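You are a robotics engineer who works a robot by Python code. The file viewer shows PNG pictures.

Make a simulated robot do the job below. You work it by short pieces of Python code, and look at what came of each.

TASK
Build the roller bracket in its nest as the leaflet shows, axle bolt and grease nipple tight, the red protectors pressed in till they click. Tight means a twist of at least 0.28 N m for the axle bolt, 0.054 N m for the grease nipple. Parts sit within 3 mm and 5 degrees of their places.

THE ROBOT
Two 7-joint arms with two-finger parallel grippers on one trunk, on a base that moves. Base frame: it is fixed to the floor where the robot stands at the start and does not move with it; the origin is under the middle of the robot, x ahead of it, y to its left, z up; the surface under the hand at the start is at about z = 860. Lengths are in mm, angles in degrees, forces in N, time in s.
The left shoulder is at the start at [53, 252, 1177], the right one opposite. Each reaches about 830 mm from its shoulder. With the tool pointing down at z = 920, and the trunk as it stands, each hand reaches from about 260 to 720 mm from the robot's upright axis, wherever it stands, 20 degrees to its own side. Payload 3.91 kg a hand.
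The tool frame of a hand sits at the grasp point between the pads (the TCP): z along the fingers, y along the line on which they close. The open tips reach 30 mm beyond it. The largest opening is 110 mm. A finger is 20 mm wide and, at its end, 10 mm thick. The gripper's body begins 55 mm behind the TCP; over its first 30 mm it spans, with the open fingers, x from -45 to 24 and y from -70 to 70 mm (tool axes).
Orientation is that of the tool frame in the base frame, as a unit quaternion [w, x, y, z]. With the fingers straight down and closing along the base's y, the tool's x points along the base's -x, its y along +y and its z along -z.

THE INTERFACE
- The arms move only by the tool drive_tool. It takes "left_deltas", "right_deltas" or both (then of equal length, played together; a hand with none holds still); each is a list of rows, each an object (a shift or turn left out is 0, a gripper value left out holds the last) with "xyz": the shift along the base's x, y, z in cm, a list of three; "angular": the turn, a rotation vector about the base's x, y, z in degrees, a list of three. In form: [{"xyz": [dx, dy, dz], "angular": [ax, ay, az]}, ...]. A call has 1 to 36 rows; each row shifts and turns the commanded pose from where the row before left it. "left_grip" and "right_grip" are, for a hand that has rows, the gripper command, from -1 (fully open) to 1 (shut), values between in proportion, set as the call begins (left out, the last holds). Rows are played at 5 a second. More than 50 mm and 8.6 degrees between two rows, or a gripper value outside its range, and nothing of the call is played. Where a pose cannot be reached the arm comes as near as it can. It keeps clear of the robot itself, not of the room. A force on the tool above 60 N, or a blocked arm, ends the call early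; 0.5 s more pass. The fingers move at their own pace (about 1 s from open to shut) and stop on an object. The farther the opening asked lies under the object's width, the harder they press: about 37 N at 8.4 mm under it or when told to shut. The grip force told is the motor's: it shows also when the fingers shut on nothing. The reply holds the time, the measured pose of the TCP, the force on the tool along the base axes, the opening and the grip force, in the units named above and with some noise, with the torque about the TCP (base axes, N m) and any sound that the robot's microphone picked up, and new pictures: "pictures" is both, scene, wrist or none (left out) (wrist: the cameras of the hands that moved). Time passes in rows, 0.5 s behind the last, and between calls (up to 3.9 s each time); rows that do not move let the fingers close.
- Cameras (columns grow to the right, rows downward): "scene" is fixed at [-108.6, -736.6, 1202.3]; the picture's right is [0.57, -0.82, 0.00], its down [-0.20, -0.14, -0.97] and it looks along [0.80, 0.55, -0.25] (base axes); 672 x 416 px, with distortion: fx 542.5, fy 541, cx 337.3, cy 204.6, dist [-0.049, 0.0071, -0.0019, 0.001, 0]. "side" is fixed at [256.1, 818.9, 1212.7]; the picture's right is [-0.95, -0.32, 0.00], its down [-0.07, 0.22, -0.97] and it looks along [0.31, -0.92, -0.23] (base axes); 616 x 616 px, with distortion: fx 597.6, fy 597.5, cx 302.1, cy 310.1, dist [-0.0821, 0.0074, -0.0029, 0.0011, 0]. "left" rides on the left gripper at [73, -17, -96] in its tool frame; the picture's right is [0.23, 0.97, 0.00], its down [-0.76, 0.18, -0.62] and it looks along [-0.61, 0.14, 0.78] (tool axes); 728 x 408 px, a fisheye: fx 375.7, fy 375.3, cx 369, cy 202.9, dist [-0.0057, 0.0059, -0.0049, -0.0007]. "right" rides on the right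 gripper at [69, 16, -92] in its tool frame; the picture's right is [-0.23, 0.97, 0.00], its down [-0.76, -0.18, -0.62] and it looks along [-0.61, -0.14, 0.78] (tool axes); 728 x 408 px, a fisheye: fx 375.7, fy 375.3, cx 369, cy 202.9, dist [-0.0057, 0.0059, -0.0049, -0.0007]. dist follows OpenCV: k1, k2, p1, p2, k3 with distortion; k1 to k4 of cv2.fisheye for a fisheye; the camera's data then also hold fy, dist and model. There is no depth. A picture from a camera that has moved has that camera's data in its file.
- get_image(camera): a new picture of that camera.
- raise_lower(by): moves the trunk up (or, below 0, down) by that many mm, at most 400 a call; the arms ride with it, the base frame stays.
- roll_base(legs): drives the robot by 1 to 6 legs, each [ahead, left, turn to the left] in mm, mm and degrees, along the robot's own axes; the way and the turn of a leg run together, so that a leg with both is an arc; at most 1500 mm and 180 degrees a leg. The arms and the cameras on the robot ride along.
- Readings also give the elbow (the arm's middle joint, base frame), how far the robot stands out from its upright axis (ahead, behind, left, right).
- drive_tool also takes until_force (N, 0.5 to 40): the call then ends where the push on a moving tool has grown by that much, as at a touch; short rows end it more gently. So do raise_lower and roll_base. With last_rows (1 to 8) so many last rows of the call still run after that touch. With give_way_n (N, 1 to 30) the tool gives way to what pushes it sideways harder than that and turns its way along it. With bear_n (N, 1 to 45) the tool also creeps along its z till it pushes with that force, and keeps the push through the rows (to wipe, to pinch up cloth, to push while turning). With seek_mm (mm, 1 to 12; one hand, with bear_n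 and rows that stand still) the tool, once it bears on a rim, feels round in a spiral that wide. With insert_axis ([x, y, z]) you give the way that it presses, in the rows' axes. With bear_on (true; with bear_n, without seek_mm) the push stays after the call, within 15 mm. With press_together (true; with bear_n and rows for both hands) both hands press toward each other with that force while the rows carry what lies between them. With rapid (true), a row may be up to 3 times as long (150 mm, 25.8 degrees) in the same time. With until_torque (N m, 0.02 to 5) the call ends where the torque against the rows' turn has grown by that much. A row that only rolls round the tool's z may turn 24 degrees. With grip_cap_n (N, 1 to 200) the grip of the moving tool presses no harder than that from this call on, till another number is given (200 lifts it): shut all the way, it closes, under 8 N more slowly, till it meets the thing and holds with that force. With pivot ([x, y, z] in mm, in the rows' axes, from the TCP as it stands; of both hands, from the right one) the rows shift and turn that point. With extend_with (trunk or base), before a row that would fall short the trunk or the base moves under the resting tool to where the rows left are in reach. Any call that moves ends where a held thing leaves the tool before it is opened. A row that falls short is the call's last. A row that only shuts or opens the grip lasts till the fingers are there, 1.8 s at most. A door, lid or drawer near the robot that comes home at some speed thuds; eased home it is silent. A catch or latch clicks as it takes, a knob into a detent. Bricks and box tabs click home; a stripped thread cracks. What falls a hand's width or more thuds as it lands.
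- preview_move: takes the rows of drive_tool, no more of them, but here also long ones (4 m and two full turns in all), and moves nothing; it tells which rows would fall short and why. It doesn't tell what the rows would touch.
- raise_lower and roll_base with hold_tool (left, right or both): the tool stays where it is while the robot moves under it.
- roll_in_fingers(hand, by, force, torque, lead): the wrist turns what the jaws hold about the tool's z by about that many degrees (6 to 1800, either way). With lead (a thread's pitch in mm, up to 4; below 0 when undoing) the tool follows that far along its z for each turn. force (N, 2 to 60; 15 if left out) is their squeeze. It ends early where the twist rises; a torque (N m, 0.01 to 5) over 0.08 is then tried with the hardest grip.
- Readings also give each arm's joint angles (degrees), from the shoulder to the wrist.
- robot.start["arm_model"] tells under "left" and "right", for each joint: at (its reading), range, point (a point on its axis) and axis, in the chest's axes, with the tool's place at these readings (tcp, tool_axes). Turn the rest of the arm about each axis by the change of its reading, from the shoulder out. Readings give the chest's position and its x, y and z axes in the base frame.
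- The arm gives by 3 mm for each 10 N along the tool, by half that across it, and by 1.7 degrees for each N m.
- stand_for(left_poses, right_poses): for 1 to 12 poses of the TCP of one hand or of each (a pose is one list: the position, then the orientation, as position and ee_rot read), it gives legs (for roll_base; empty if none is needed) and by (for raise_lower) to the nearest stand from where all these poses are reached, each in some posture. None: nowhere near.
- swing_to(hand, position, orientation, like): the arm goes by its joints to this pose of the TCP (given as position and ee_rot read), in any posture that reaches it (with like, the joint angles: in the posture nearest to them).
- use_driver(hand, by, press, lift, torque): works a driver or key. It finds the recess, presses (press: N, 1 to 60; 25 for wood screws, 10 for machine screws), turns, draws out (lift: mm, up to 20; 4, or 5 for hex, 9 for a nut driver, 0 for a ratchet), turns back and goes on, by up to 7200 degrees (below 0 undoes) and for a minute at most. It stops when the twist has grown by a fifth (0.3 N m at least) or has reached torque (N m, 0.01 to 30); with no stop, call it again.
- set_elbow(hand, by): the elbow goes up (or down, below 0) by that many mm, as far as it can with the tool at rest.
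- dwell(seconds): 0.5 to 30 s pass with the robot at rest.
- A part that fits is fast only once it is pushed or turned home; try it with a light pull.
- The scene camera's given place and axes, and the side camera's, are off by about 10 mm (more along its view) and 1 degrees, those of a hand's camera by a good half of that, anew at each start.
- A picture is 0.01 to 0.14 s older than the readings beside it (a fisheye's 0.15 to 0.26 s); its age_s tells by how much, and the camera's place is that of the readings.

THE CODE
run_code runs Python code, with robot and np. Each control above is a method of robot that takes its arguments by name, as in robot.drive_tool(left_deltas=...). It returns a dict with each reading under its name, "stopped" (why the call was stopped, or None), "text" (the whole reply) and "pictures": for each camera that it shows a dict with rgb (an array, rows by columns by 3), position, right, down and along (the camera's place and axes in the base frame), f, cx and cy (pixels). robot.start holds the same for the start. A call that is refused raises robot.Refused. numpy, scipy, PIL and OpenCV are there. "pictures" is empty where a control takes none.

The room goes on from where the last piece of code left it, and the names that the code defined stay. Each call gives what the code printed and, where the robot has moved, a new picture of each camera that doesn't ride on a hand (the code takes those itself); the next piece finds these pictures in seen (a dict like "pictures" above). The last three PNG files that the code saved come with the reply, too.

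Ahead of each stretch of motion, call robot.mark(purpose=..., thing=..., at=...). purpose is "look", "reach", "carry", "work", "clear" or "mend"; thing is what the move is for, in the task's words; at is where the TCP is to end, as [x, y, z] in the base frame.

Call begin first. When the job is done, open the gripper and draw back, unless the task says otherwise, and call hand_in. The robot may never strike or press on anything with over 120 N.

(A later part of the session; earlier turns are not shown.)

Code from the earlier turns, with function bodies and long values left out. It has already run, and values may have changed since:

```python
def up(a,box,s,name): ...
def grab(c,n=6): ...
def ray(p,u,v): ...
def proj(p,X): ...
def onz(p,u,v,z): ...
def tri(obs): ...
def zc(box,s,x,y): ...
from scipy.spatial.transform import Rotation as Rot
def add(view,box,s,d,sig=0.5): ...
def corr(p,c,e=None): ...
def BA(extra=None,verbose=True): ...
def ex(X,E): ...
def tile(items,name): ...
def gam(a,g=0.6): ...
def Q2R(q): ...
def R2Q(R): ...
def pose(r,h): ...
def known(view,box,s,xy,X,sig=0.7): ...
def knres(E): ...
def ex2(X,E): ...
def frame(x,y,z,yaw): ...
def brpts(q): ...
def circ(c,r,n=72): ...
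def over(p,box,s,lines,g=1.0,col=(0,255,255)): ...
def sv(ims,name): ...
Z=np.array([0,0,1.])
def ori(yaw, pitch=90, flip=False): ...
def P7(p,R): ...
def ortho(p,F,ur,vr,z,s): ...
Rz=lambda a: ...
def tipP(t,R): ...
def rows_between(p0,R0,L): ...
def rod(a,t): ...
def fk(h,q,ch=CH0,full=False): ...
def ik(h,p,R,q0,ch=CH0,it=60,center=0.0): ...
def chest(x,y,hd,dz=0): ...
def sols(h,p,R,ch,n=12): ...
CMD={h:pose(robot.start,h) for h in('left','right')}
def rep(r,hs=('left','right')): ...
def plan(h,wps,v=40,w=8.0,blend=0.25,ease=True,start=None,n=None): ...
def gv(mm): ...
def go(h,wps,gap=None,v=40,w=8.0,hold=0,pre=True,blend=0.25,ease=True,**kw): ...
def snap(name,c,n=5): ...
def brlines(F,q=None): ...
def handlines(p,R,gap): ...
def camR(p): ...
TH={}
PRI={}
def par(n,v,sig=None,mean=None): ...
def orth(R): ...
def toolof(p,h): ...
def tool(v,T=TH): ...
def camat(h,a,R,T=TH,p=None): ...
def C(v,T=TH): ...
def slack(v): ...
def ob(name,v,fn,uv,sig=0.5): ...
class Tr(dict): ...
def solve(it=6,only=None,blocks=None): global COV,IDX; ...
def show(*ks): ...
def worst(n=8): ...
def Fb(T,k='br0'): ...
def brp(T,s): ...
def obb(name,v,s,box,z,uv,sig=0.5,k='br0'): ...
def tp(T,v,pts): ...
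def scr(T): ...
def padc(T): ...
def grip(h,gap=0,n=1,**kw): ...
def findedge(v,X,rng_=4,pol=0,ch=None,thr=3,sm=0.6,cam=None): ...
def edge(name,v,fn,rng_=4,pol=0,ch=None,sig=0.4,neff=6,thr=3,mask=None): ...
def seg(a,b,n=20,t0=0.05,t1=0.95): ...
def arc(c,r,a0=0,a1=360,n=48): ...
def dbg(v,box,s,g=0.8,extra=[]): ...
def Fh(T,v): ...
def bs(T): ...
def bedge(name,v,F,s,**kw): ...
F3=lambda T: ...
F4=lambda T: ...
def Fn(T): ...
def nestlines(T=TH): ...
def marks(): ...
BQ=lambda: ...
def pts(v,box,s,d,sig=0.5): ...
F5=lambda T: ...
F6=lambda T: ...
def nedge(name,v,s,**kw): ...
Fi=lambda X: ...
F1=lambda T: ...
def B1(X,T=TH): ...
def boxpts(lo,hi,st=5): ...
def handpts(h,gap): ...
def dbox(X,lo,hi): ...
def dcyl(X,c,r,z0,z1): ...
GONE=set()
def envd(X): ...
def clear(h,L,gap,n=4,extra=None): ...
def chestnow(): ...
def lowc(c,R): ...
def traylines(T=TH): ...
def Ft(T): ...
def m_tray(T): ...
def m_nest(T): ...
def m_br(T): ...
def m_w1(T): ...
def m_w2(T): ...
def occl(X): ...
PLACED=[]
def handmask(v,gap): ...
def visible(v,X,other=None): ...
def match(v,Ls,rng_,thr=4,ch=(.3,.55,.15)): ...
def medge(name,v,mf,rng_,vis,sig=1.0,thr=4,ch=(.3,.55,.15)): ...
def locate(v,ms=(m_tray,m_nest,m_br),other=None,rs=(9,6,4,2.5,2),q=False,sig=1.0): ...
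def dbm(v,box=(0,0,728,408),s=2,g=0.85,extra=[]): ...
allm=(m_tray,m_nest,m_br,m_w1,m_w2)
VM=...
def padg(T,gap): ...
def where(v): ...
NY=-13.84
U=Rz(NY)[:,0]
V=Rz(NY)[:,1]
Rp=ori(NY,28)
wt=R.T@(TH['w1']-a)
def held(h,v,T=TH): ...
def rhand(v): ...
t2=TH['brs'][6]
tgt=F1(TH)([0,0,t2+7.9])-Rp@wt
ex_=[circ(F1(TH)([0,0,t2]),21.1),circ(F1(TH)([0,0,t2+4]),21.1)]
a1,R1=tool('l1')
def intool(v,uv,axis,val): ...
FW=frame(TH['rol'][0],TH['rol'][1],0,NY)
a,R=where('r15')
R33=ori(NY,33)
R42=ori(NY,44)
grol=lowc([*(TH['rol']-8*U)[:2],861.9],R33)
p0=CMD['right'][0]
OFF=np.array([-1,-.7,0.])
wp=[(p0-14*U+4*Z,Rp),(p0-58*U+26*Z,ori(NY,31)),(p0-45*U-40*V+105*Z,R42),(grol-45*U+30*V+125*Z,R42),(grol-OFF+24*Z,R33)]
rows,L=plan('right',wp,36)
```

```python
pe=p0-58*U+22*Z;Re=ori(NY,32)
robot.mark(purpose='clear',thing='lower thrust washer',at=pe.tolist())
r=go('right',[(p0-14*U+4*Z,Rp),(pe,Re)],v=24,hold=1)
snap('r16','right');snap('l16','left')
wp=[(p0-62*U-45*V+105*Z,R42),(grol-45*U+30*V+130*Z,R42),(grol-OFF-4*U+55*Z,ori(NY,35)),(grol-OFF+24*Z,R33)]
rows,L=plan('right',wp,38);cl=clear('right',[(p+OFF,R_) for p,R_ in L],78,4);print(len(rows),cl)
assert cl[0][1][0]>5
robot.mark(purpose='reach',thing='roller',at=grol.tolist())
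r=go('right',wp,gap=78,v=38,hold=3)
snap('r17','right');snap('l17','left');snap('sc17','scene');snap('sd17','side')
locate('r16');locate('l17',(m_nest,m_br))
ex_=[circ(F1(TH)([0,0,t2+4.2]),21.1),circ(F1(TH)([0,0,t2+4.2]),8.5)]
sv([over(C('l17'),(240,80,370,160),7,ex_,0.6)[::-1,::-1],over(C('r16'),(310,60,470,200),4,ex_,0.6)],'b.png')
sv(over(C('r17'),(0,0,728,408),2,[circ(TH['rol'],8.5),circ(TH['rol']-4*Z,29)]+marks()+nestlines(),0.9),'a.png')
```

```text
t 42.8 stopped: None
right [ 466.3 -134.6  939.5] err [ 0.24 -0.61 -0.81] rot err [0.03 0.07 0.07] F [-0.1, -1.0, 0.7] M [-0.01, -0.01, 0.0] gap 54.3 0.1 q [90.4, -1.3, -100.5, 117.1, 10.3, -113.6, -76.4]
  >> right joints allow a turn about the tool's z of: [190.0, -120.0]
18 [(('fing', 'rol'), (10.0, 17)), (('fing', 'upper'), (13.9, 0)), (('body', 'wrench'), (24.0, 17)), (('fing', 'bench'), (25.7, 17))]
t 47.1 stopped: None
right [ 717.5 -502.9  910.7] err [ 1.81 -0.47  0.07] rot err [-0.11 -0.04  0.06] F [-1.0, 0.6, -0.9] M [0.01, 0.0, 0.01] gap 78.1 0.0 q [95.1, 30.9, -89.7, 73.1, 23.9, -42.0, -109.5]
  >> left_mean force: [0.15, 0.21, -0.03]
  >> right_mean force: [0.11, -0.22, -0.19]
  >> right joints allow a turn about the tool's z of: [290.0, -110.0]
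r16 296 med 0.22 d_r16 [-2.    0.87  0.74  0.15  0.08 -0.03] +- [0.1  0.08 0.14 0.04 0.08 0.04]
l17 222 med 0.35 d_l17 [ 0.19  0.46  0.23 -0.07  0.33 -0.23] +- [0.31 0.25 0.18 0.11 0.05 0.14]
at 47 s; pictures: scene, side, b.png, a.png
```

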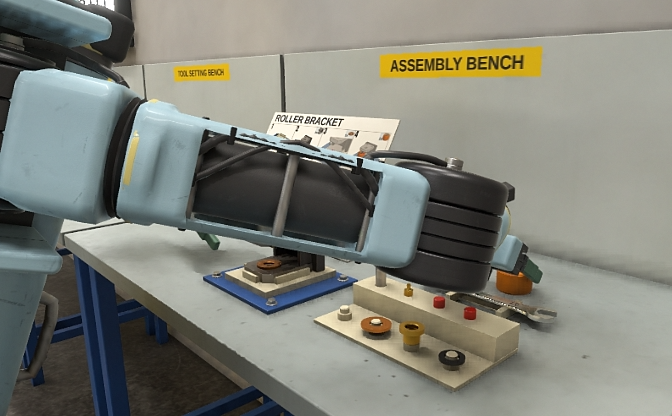

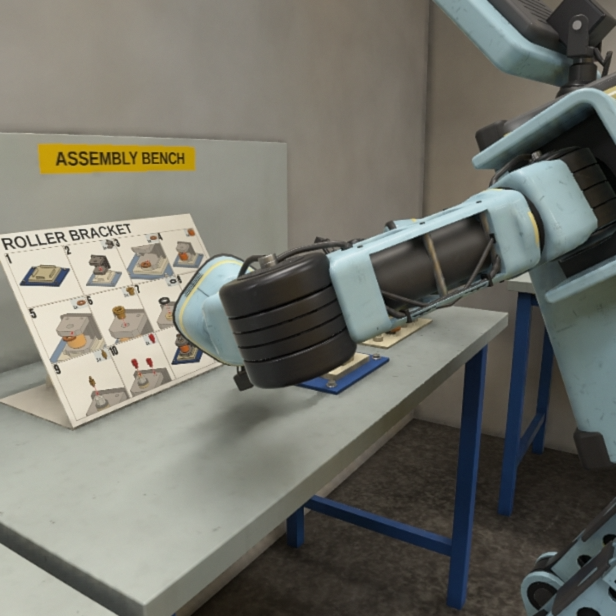

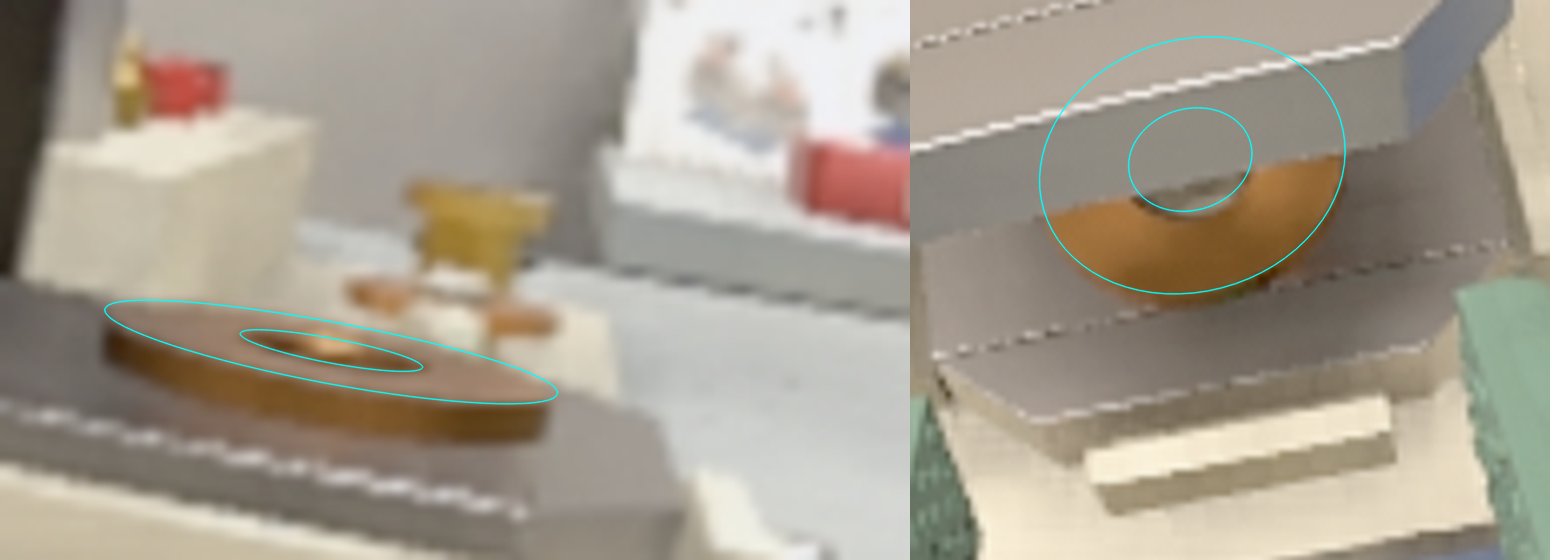

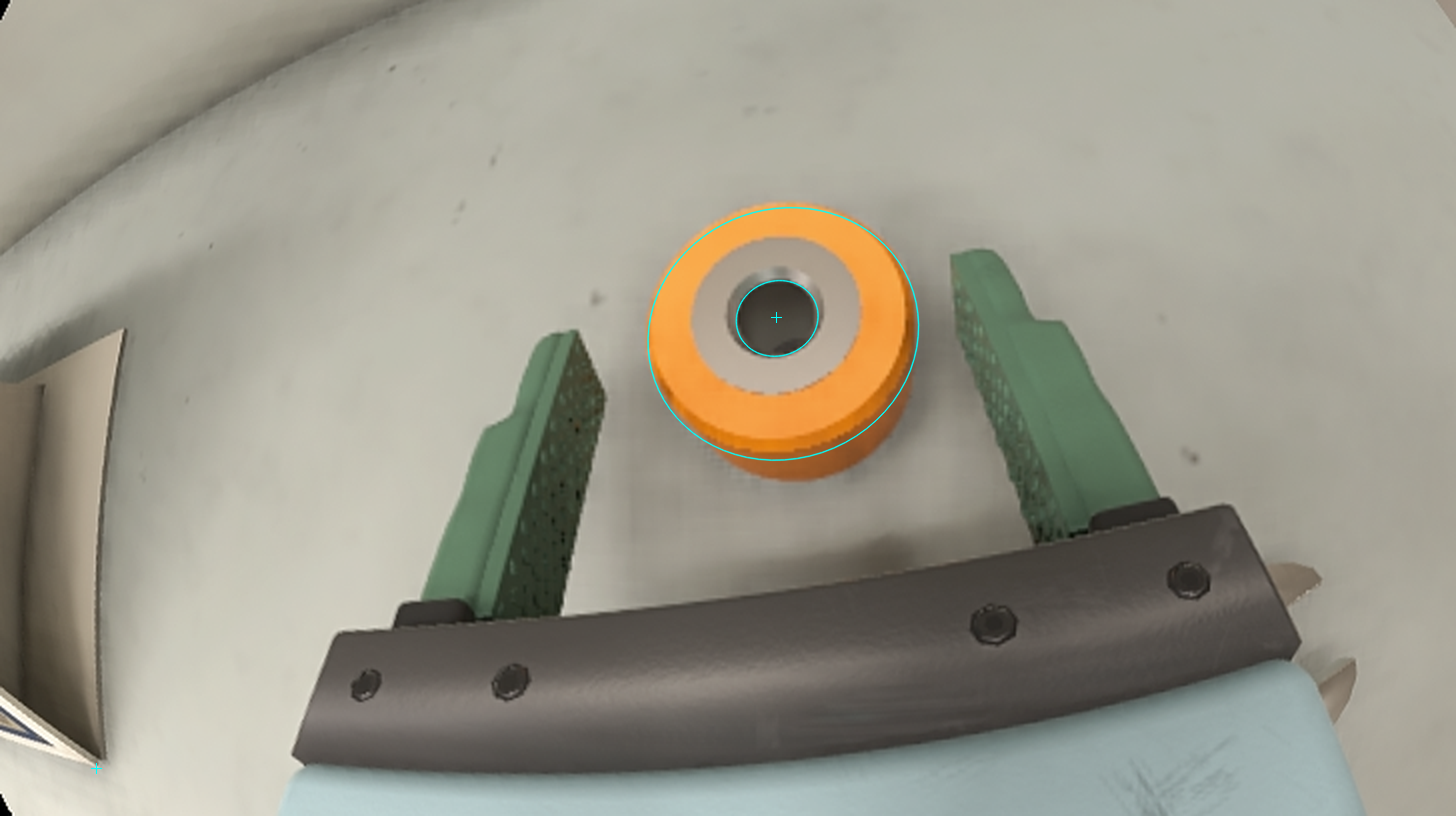

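```python
par('rs',[17.5,26,28.5,2.5],1);par('rolp',TH['rol'],[3,3,.05])
def m_rol(T): return [arc(T['rolp'],T['rs'][0],n=48)]
par('d_r17',[0]*6,[1.5,1.5,1.5,.45,.45,.45])
for rg in(5,3,2):
    medge('Rr17','r17',m_rol,rg,np.ones(48,bool),ch=(0,0,1));solve(2,['rolp','rs'],['Rr17'])
show('rolp','rs');a,R=where('r17');rel=(TH['rolp']-(a+R@[-10,0,30]))@Rz(NY);print(rel)
p1=CMD['right'][0]+(rel[0]-8)*U+rel[1]*V
p1[2]=grol[2]
r=go('right',[(p1+6*Z,R33),(p1,R33)],v=5,hold=2,until_force=2.5)
snap('r18','right');snap('sc18','scene');snap('l18','left')
par('d_r18',[0]*6,[1.5,1.5,1.5,.05,.05,.05])
for rg in(7,3,2):
    medge('Rr18','r18',m_rol,rg,np.ones(48,bool),ch=(0,0,1));solve(2,['d_r18'],['Rr18'])
a,R=where('r18');rel=(TH['rolp']-(a+R@[-10,0,30]))@Rz(NY);print(rel)
locate('l18',(m_nest,m_br,m_tray))
ex_=handlines(a,R,78)[:4]+[circ(TH['rolp'],26),circ([*TH['rolp'][:2],860],26)]
sv([over(C('sc18'),(480,240,560,310),9,ex_,0.7),over(C('l18'),(440,120,510,190),9,ex_,0.7)[::-1,::-1]],'b.png')
sv(dbm('r18'),'a.png')
```

```text
rolp [ 743.33 -509.93  897.12] +- [0.1  0.09 0.05]
rs [18.01 26.   28.5   2.5 ] +- [0.06 1.   1.   1.  ]
r17 true-cmd uvz [ 1.88  1.39 -1.35] rot uvz [-0.1   0.04  0.06]
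[ 7.06 -2.04 12.58]
t 49.1 stopped: None
right [ 715.  -503.8  886.3] err [ 0.71  0.39 -0.33] rot err [ 0.   -0.    0.12] F [0.0, 0.0, -0.2] M [-0.01, -0.01, 0.0] gap 78.1 0.0 q [93.6, 30.3, -91.2, 71.0, 21.3, -39.6, -106.8]
  >> left_mean force: [0.08, 0.1, -0.01]
  >> right_mean force: [0.16, -0.36, 0.05]
  >> right joints allow a turn about the tool's z of: [290.0, -120.0]
r18 true-cmd uvz [ 0.91 -0.19 -0.28] rot uvz [-0.08 -0.07  0.02]
[ 8.92  1.59 35.47]
l18 337 med 0.34 d_l18 [ 0.09  0.83  0.08 -0.08  0.35 -0.1 ] +- [0.15 0.23 0.09 0.04 0.05 0.04]
at 49 s; pictures: scene, side, b.png, a.png
```

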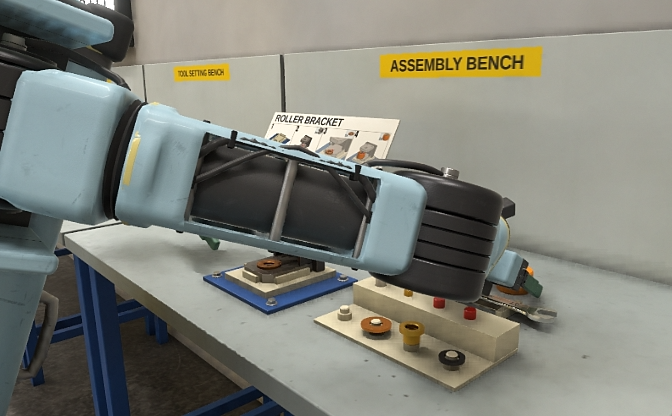

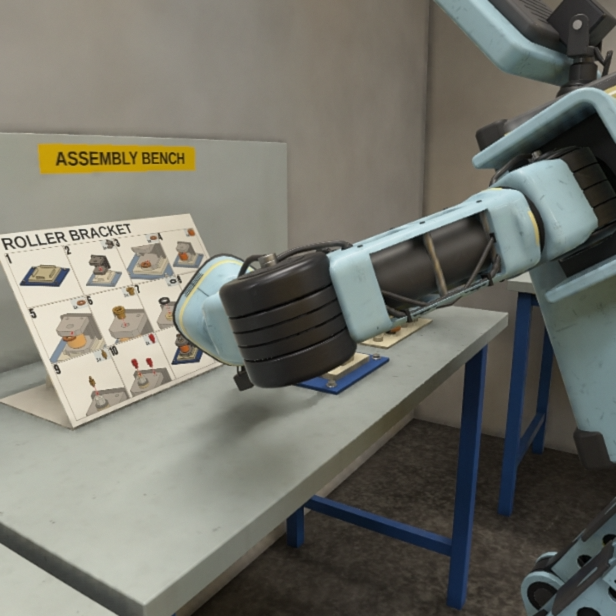

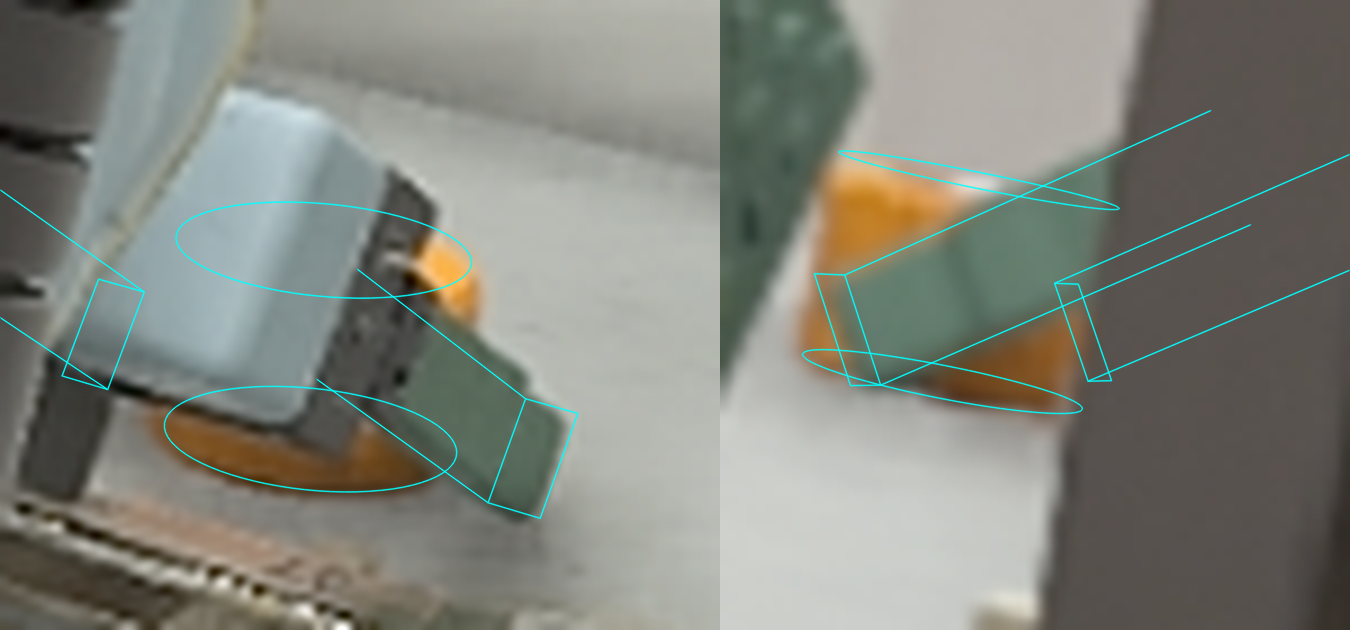

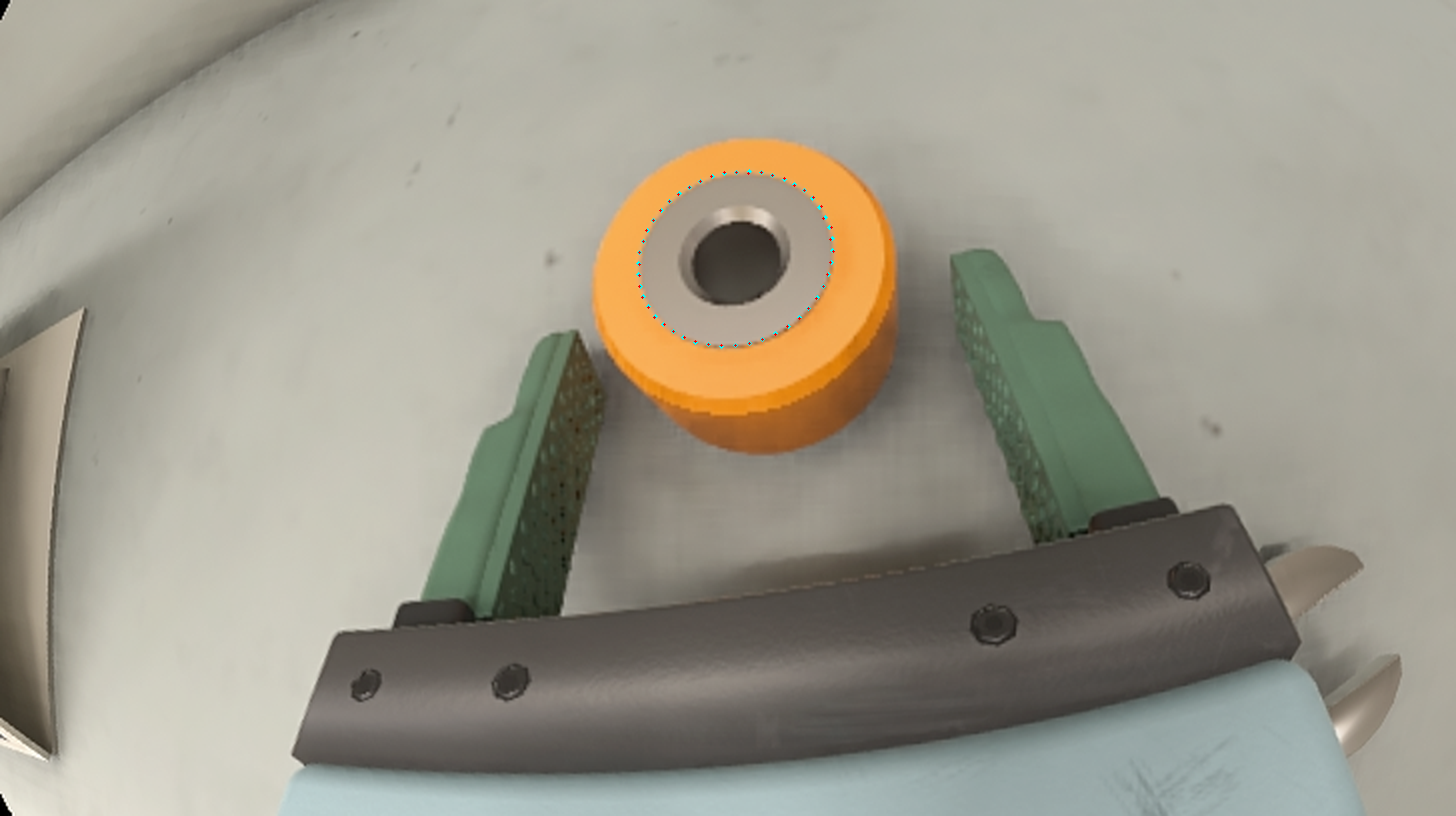

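```python
r=go('right',[(CMD['right'][0]+1.2*U+1.5*V,R33)],gap=0,hold=5,grip_cap_n=22,pre=False)
snap('r19','right')
# roller in the tool frame: top centre and tilt
par('rh',[*(R.T@(TH['rolp']-a-1.2*U-1.5*V)),0,0],[2,2,2,.5,.1]);par('rb',[36.5],1)
def Fr(T,v):
    a,R=tool(v,T);q=T['rh'];M=Rot.from_rotvec(np.radians(q[3]*V+q[4]*U)).as_matrix()@Rz(NY)
    return lambda p:(np.array(p,float)@M.T@R33+q[:3])@R.T+a
def m_rh(v): return lambda T:[Fr(T,v)(l) for l in(arc([0,0,0],T['rs'][0],n=48),arc([0,0,0],T['rs'][1],-40,40,20),arc([0,0,0],T['rs'][1],130,250,24),arc([0,0,-T['rs'][3]],T['rs'][2],140,220,16),arc([0,0,T['rs'][3]-T['rb'][0]],T['rs'][2],135,225,20))]
TH['rs'][2]=(r['right_finger_gap']+0.8)/2;PRI['rs']=(TH['rs'].copy(),np.array([.3,1,.15,1]))
for rg in(4,2,2):
    medge('Rr19','r19',m_rh('r19'),rg,np.ones(128,bool),ch=(.2,.4,.4),thr=2.5);solve(2,['rh','rs','rb'],['Rr19'])
show('rh','rs','rb');print((R33@(TH['rh'][:3]-[-10,0,30]))@Rz(NY))
sv(dbm('r19',(270,50,520,260),5),'a.png')
```

```text
t 50.4 stopped: None
right [ 715.5 -502.5  887.4] err [-0.31  0.52  0.77] rot err [ 0.   -0.    0.12] F [0.7, 0.4, 0.8] M [-0.01, 0.01, 0.02] gap 56.4 21.7 q [93.6, 30.0, -91.2, 70.8, 21.3, -39.8, -106.8]
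  >> left_mean force: [-0.08, -0.02, 0.01]
  >> right_mean force: [-0.03, -0.13, 0.08]
  >> right joints allow a turn about the tool's z of: [290.0, -120.0]
rh [23.85  0.12 17.31  0.82  0.  ] +- [0.34 0.11 0.65 0.35 0.1 ]
rs [17.85 26.8  28.62  3.81] +- [0.12 0.18 0.14 0.47]
rb [35.98] +- [0.85]
[ 7.79 -0.12 35.3 ]
at 50 s; pictures: scene, side, a.png
```

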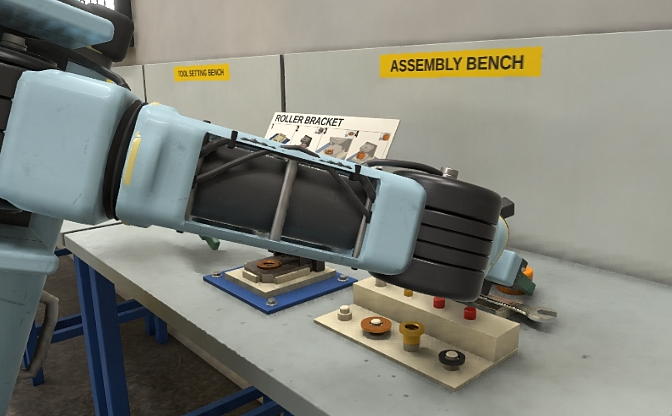

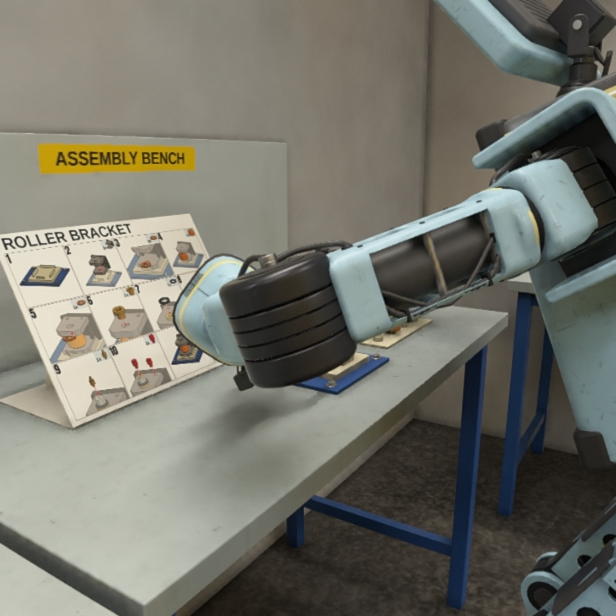

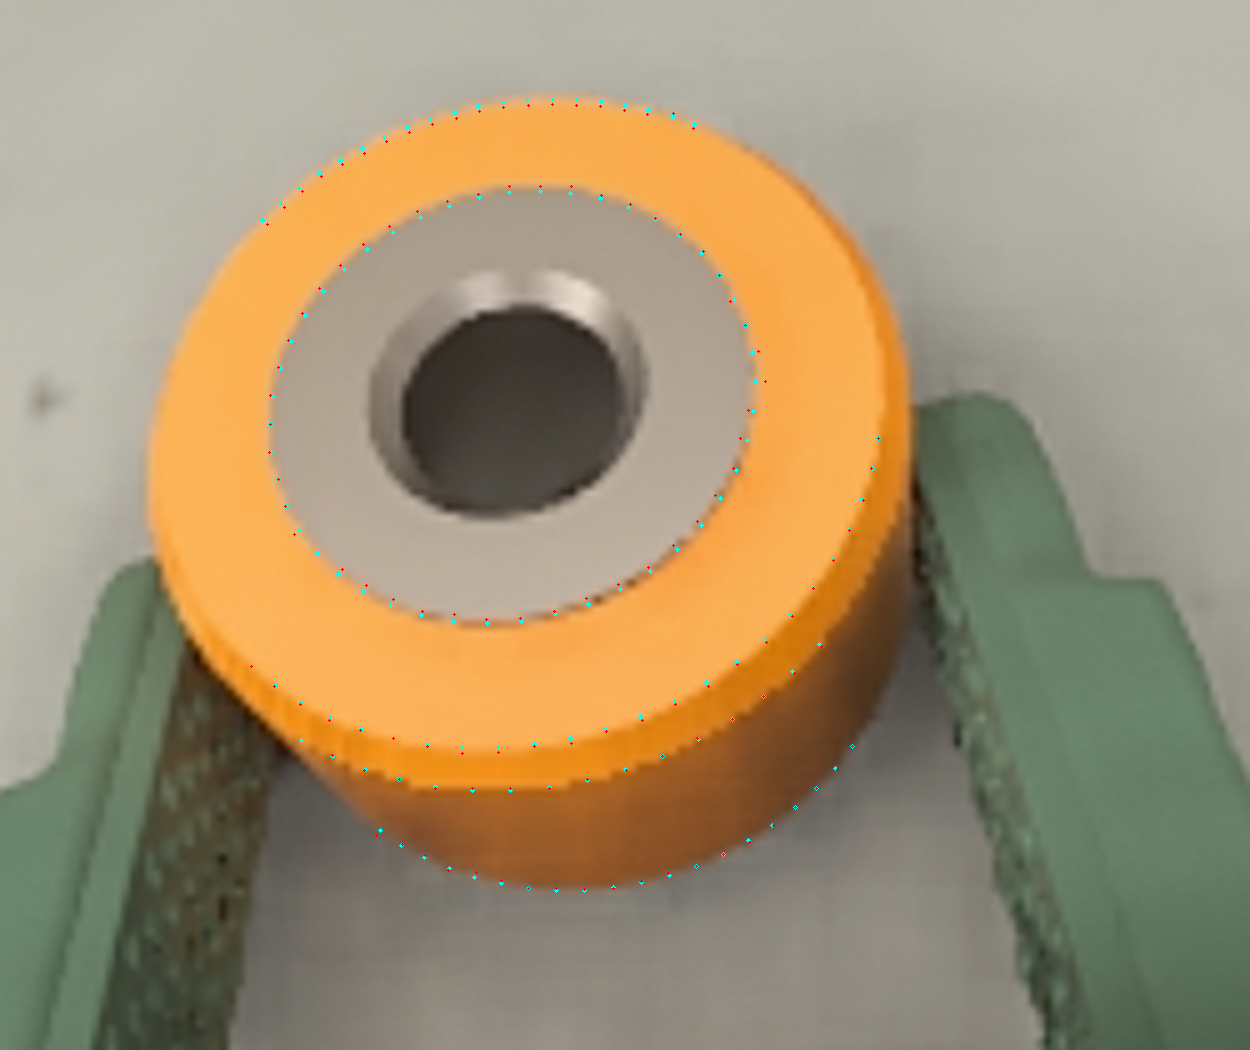

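```python
PRI['rh']=(np.array([*TH['rh'][:3],0,0]),np.array([1,1,1,.1,.1]));TH['rb'][0]=36.8
solve(2,['rh','rs'],['Rr19']);rt=TH['rh'][:3].copy();print((R33@(rt-[-10,0,30]))@Rz(NY))
GONE.add('rol')
rolpts=np.vstack([circ([0,0,z],28.7,36) for z in(0,-12,-24,-36.8)])@R33+rt
def trol(u,v,h): return F1(TH)([u,v,t2+4.2+36.8+h])-R33@rt
OFF=np.array([-1,-.65,.2]);p0=CMD['right'][0]
wp=[(p0+40*Z,R33),(p0+128*Z-35*U+25*V,R33),(trol(-25,-125,88),R33),(trol(-52,-70,28)-OFF,R33),(trol(-52,-60,3)-OFF,R33)]
rows,L=plan('right',wp,34);cl=clear('right',[(p+OFF,R_) for p,R_ in L],57,6,extra=rolpts);print(len(rows),cl)
robot.mark(purpose='carry',thing='roller',at=trol(0,0,0).tolist())
r=go('right',wp,v=34,hold=3)
snap('r20','right');snap('l20','left')
def rolw(v): 
    a,R=tool(v);return rolpts@R.T+a
locate('r20',other=[rolw('r20')]);a,R=where('r20');print(B1(a+R@rt))
locate('l20',other=rhand('r20')+[rolw('r20')])
ex_=m_rh('r20')(TH)
sv(dbm('r20',extra=ex_),'a.png')
ex_=[Fr(TH,'r20')(l) for l in(circ([0,0,0],18),circ([0,0,-3.8],28.6),circ([0,0,-33],28.6),circ([0,0,-36.8],18))]
sv(dbm('l20',(170,60,370,220),7,extra=ex_+handlines(a,R,57)[:4])[::-1,::-1],'b.png')
```

```text
[ 7.77 -0.1  35.24]
19 [(('held', 'lower'), (8.3, 18)), (('held', 'upper'), (8.3, 18)), (('body', 'wrench'), (11.2, 0)), (('held', 'bench'), (11.3, 0)), (('held', 'nest'), (12.4, 18)), (('fing', 'bench'), (12.9, 0))]
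t 54.9 stopped: None
right [ 447.4 -193.2  928.5] err [-1.1  -1.78 -0.04] rot err [0.03 0.2  0.11] F [-0.2, 0.3, -2.4] M [0.03, 0.07, -0.03] gap 56.4 21.5 q [90.7, 9.1, -103.3, 126.3, 8.9, -112.0, -74.7]
  >> left_mean force: [-0.01, 0.16, -0.04]
  >> right_mean force: [0.26, -0.06, -2.89]
  >> right joints allow a turn about the tool's z of: [220.0, -140.0]
r20 272 med 0.3 d_r20 [-1.02  1.05  0.42  0.03  0.   -0.14] +- [0.1  0.11 0.14 0.05 0.09 0.04]
r20 true-cmd uvz [ 0.29 -1.06 -1.27] rot uvz [-0.06  0.1  -0.07]
[-50.88 -60.21  58.42]
l20 321 med 0.31 d_l20 [ 0.54  0.2  -0.31 -0.07  0.18 -0.07] +- [0.16 0.24 0.09 0.04 0.05 0.05]
at 55 s; pictures: scene, side, a.png, b.png
```

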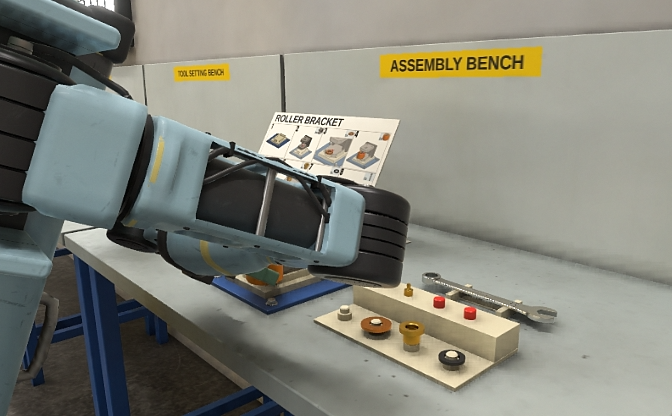

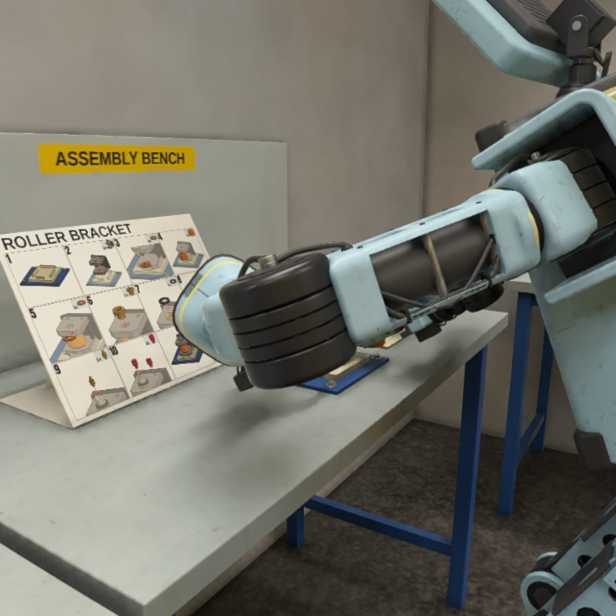

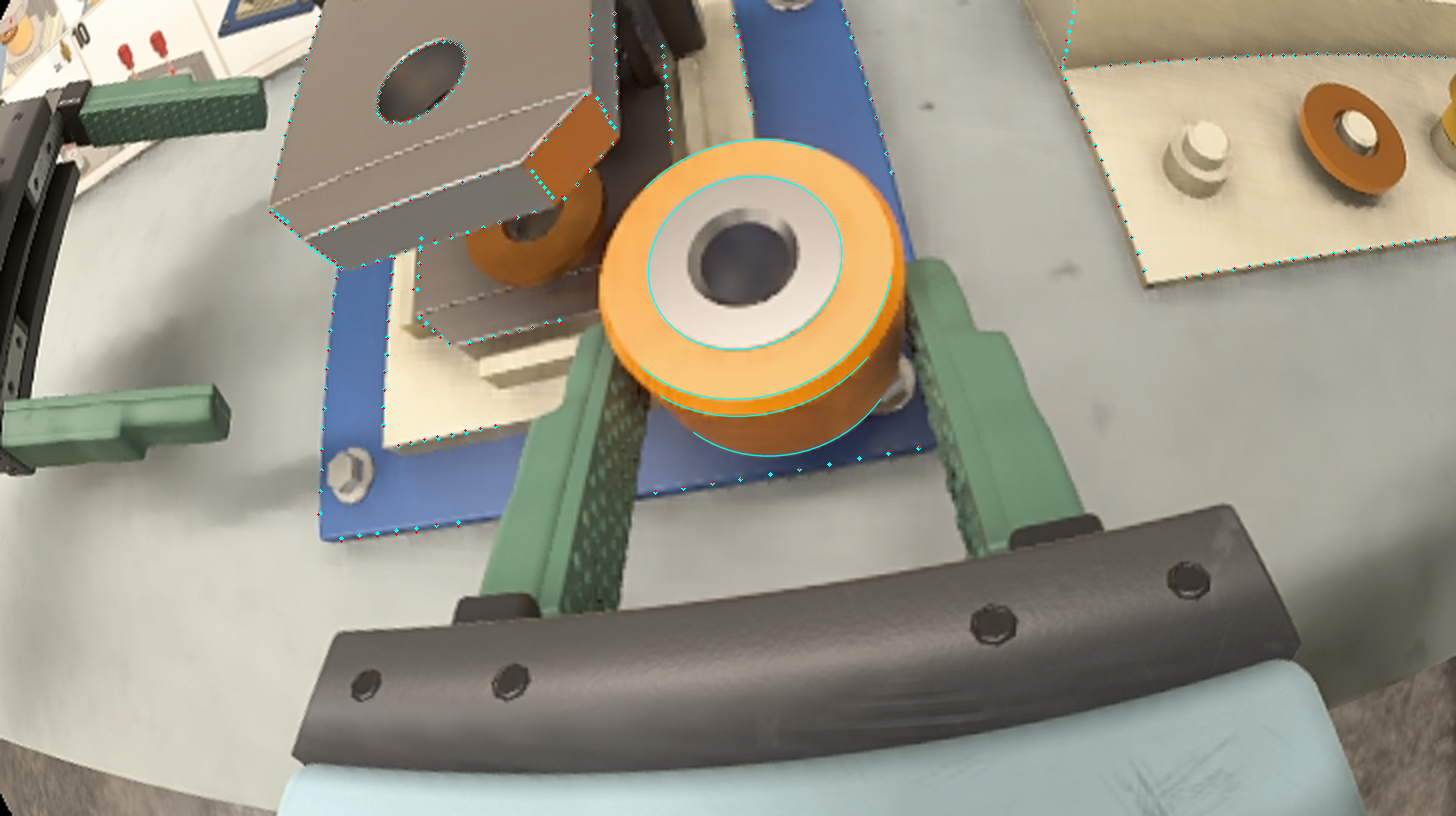

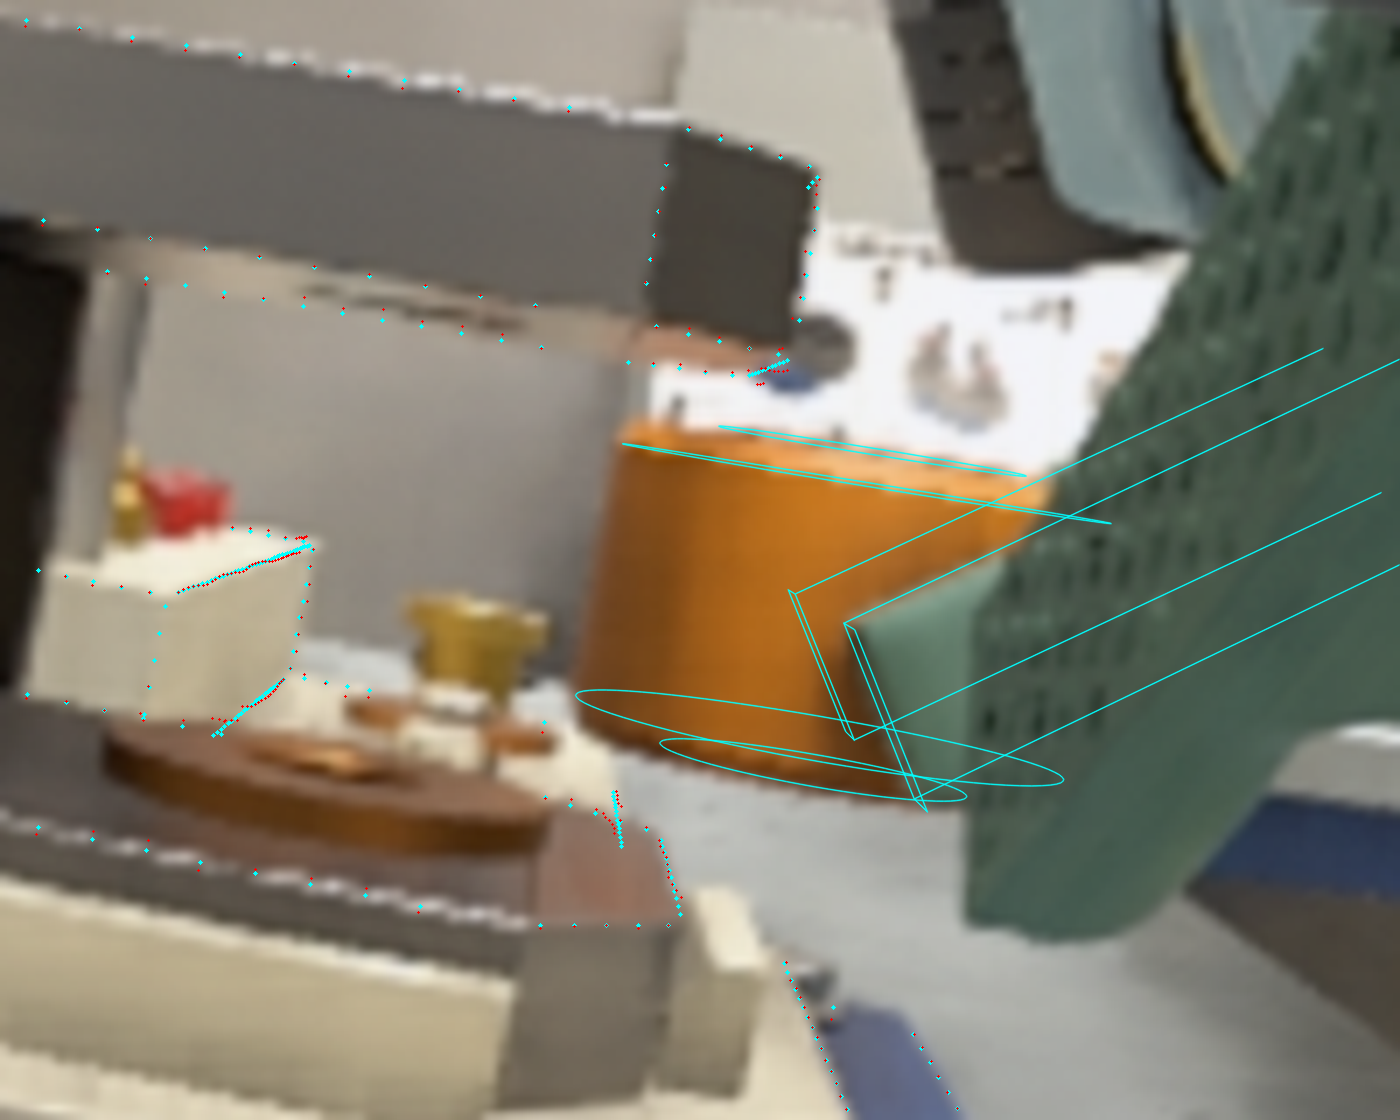

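```python
OFF=a-CMD['right'][0];OFF=0.5*(OFF+np.array([-1,-.65,0.]))
r=go('right',[(trol(-42,-12,3)-OFF,R33),(trol(-9,0,2.6)-OFF,R33)],v=20,hold=3)
snap('r21','right');snap('l21','left')
def chk(n):
    global a,R
    locate('r'+n,other=[rolw('r'+n)]);a,R=where('r'+n);print(B1(a+R@rt))
    locate('l'+n,other=rhand('r'+n)+[rolw('r'+n)])
    ex_=[Fr(TH,'r'+n)(l) for l in(circ([0,0,0],18),circ([0,0,-3.8],28.6),circ([0,0,-33],28.6))]
    sv([over(C('l'+n),(240,85,375,200),5.7,ex_+handlines(a,R,57)[:4],0.6)[::-1,::-1],over(C('l'+n),(240,85,375,200),5.7,[],0.6)[::-1,::-1]],'b.png')
    sv(dbm('r'+n,(230,40,560,290),4),'a.png')
chk('21')
```

```text
t 57.0 stopped: None
right [ 504.7 -144.1  928.8] err [ 0.63 -0.91 -0.17] rot err [0.03 0.2  0.11] F [0.4, 0.3, -2.7] M [0.03, 0.07, 0.01] gap 56.4 21.4 q [92.0, 0.7, -100.3, 111.2, 12.2, -105.2, -77.5]
  >> left_mean force: [0.01, 0.09, 0.19]
  >> right_mean force: [-0.08, 0.01, -2.91]
  >> right joints allow a turn about the tool's z of: [190.0, -120.0]
r21 207 med 0.19 d_r21 [-1.35  1.35 -0.04 -0.01  0.02 -0.13] +- [0.08 0.06 0.13 0.04 0.09 0.04]
r21 true-cmd uvz [ 1.33 -0.82 -0.55] rot uvz [-0.09  0.24  0.01]
[-7.36  0.16 59.5 ]
l21 192 med 0.29 d_l21 [ 0.93  0.37  0.14  0.28  0.17 -0.26] +- [0.31 0.25 0.2  0.13 0.05 0.15]
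at 57 s; pictures: scene, side, b.png, a.png
```

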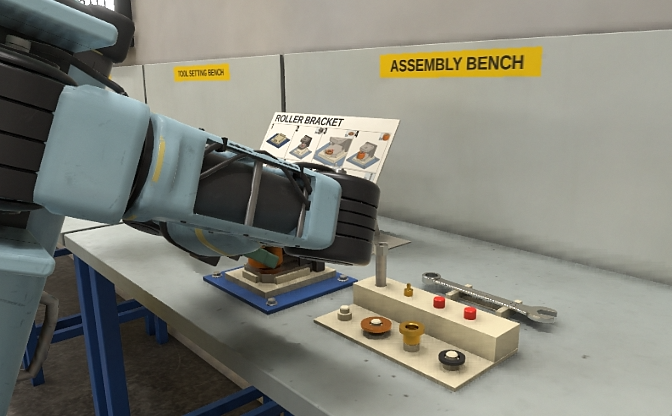

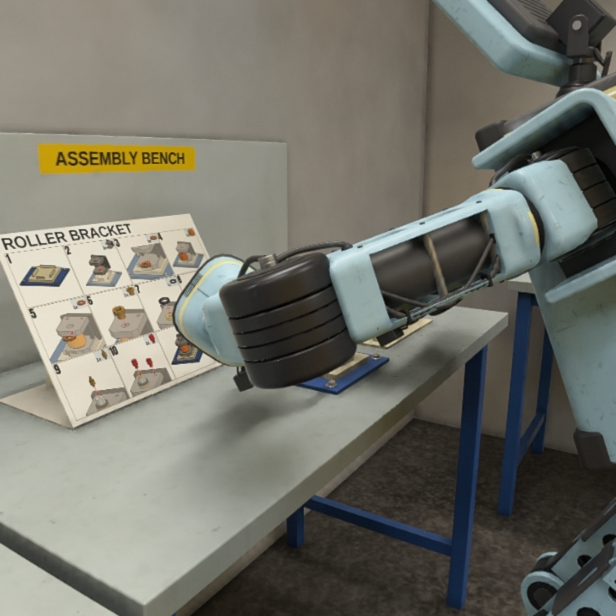

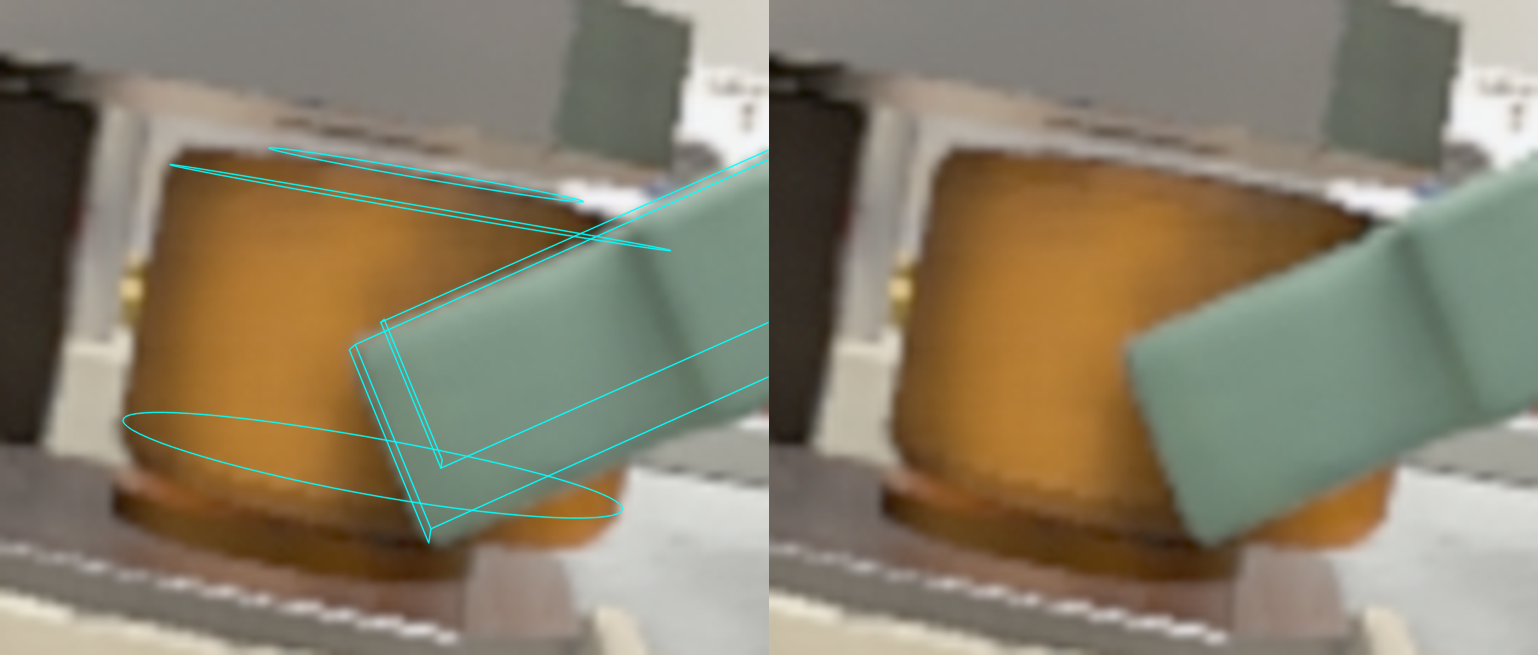

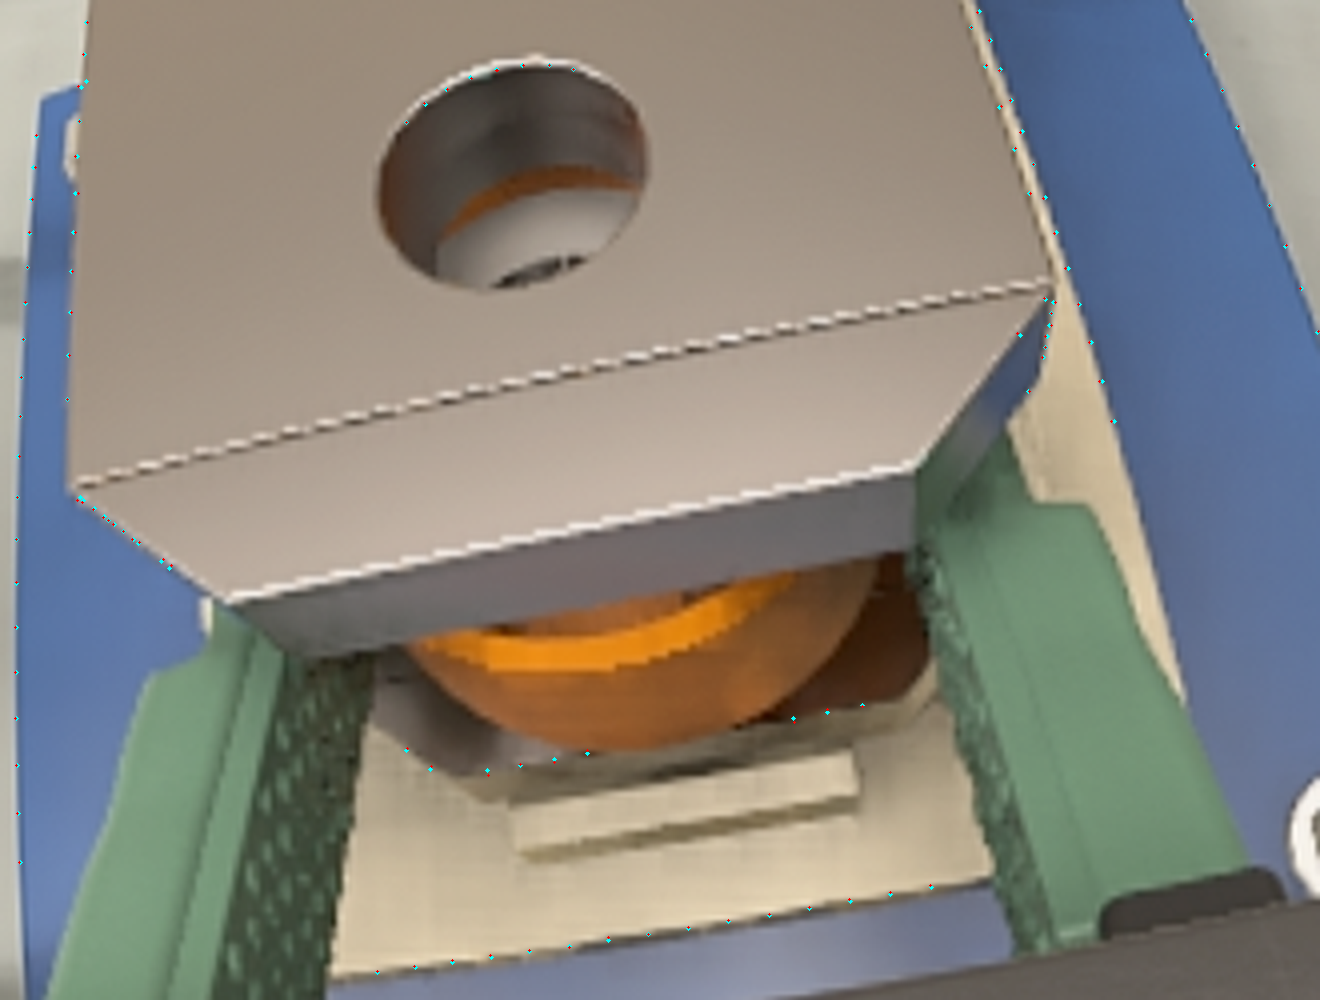

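```python
b=B1(a+R@rt)
r=go('right',[(CMD['right'][0]-b[0]*U-b[1]*V-1.4*Z,R33)],v=5,hold=3)
snap('r22','right');snap('l22','left');chk('22')
```

```text
t 58.5 stopped: None
right [ 511.1 -146.1  926.8] err [-0.07 -0.99 -0.77] rot err [0.11 0.09 0.17] F [0.3, -0.4, -2.1] M [-0.04, 0.02, 0.01] gap 56.4 21.6 q [92.1, 0.8, -100.2, 110.0, 12.1, -103.9, -77.8]
  >> left_mean force: [0.0, 0.53, -0.04]
  >> right_mean force: [0.0, -0.18, -2.45]
  >> right joints allow a turn about the tool's z of: [190.0, -120.0]
r22 191 med 0.22 d_r22 [-1.28 -0.24 -0.87  0.05  0.09 -0.15] +- [0.08 0.06 0.14 0.04 0.1  0.05]
r22 true-cmd uvz [ 0.95 -0.31 -0.73] rot uvz [-0.05  0.1  -0.05]
[-0.41  0.48 57.98]
l22 196 med 0.32 d_l22 [ 0.77  0.32 -0.05  0.09  0.17 -0.19] +- [0.32 0.26 0.2  0.12 0.05 0.15]
at 59 s; pictures: scene, side, b.png, a.png
```

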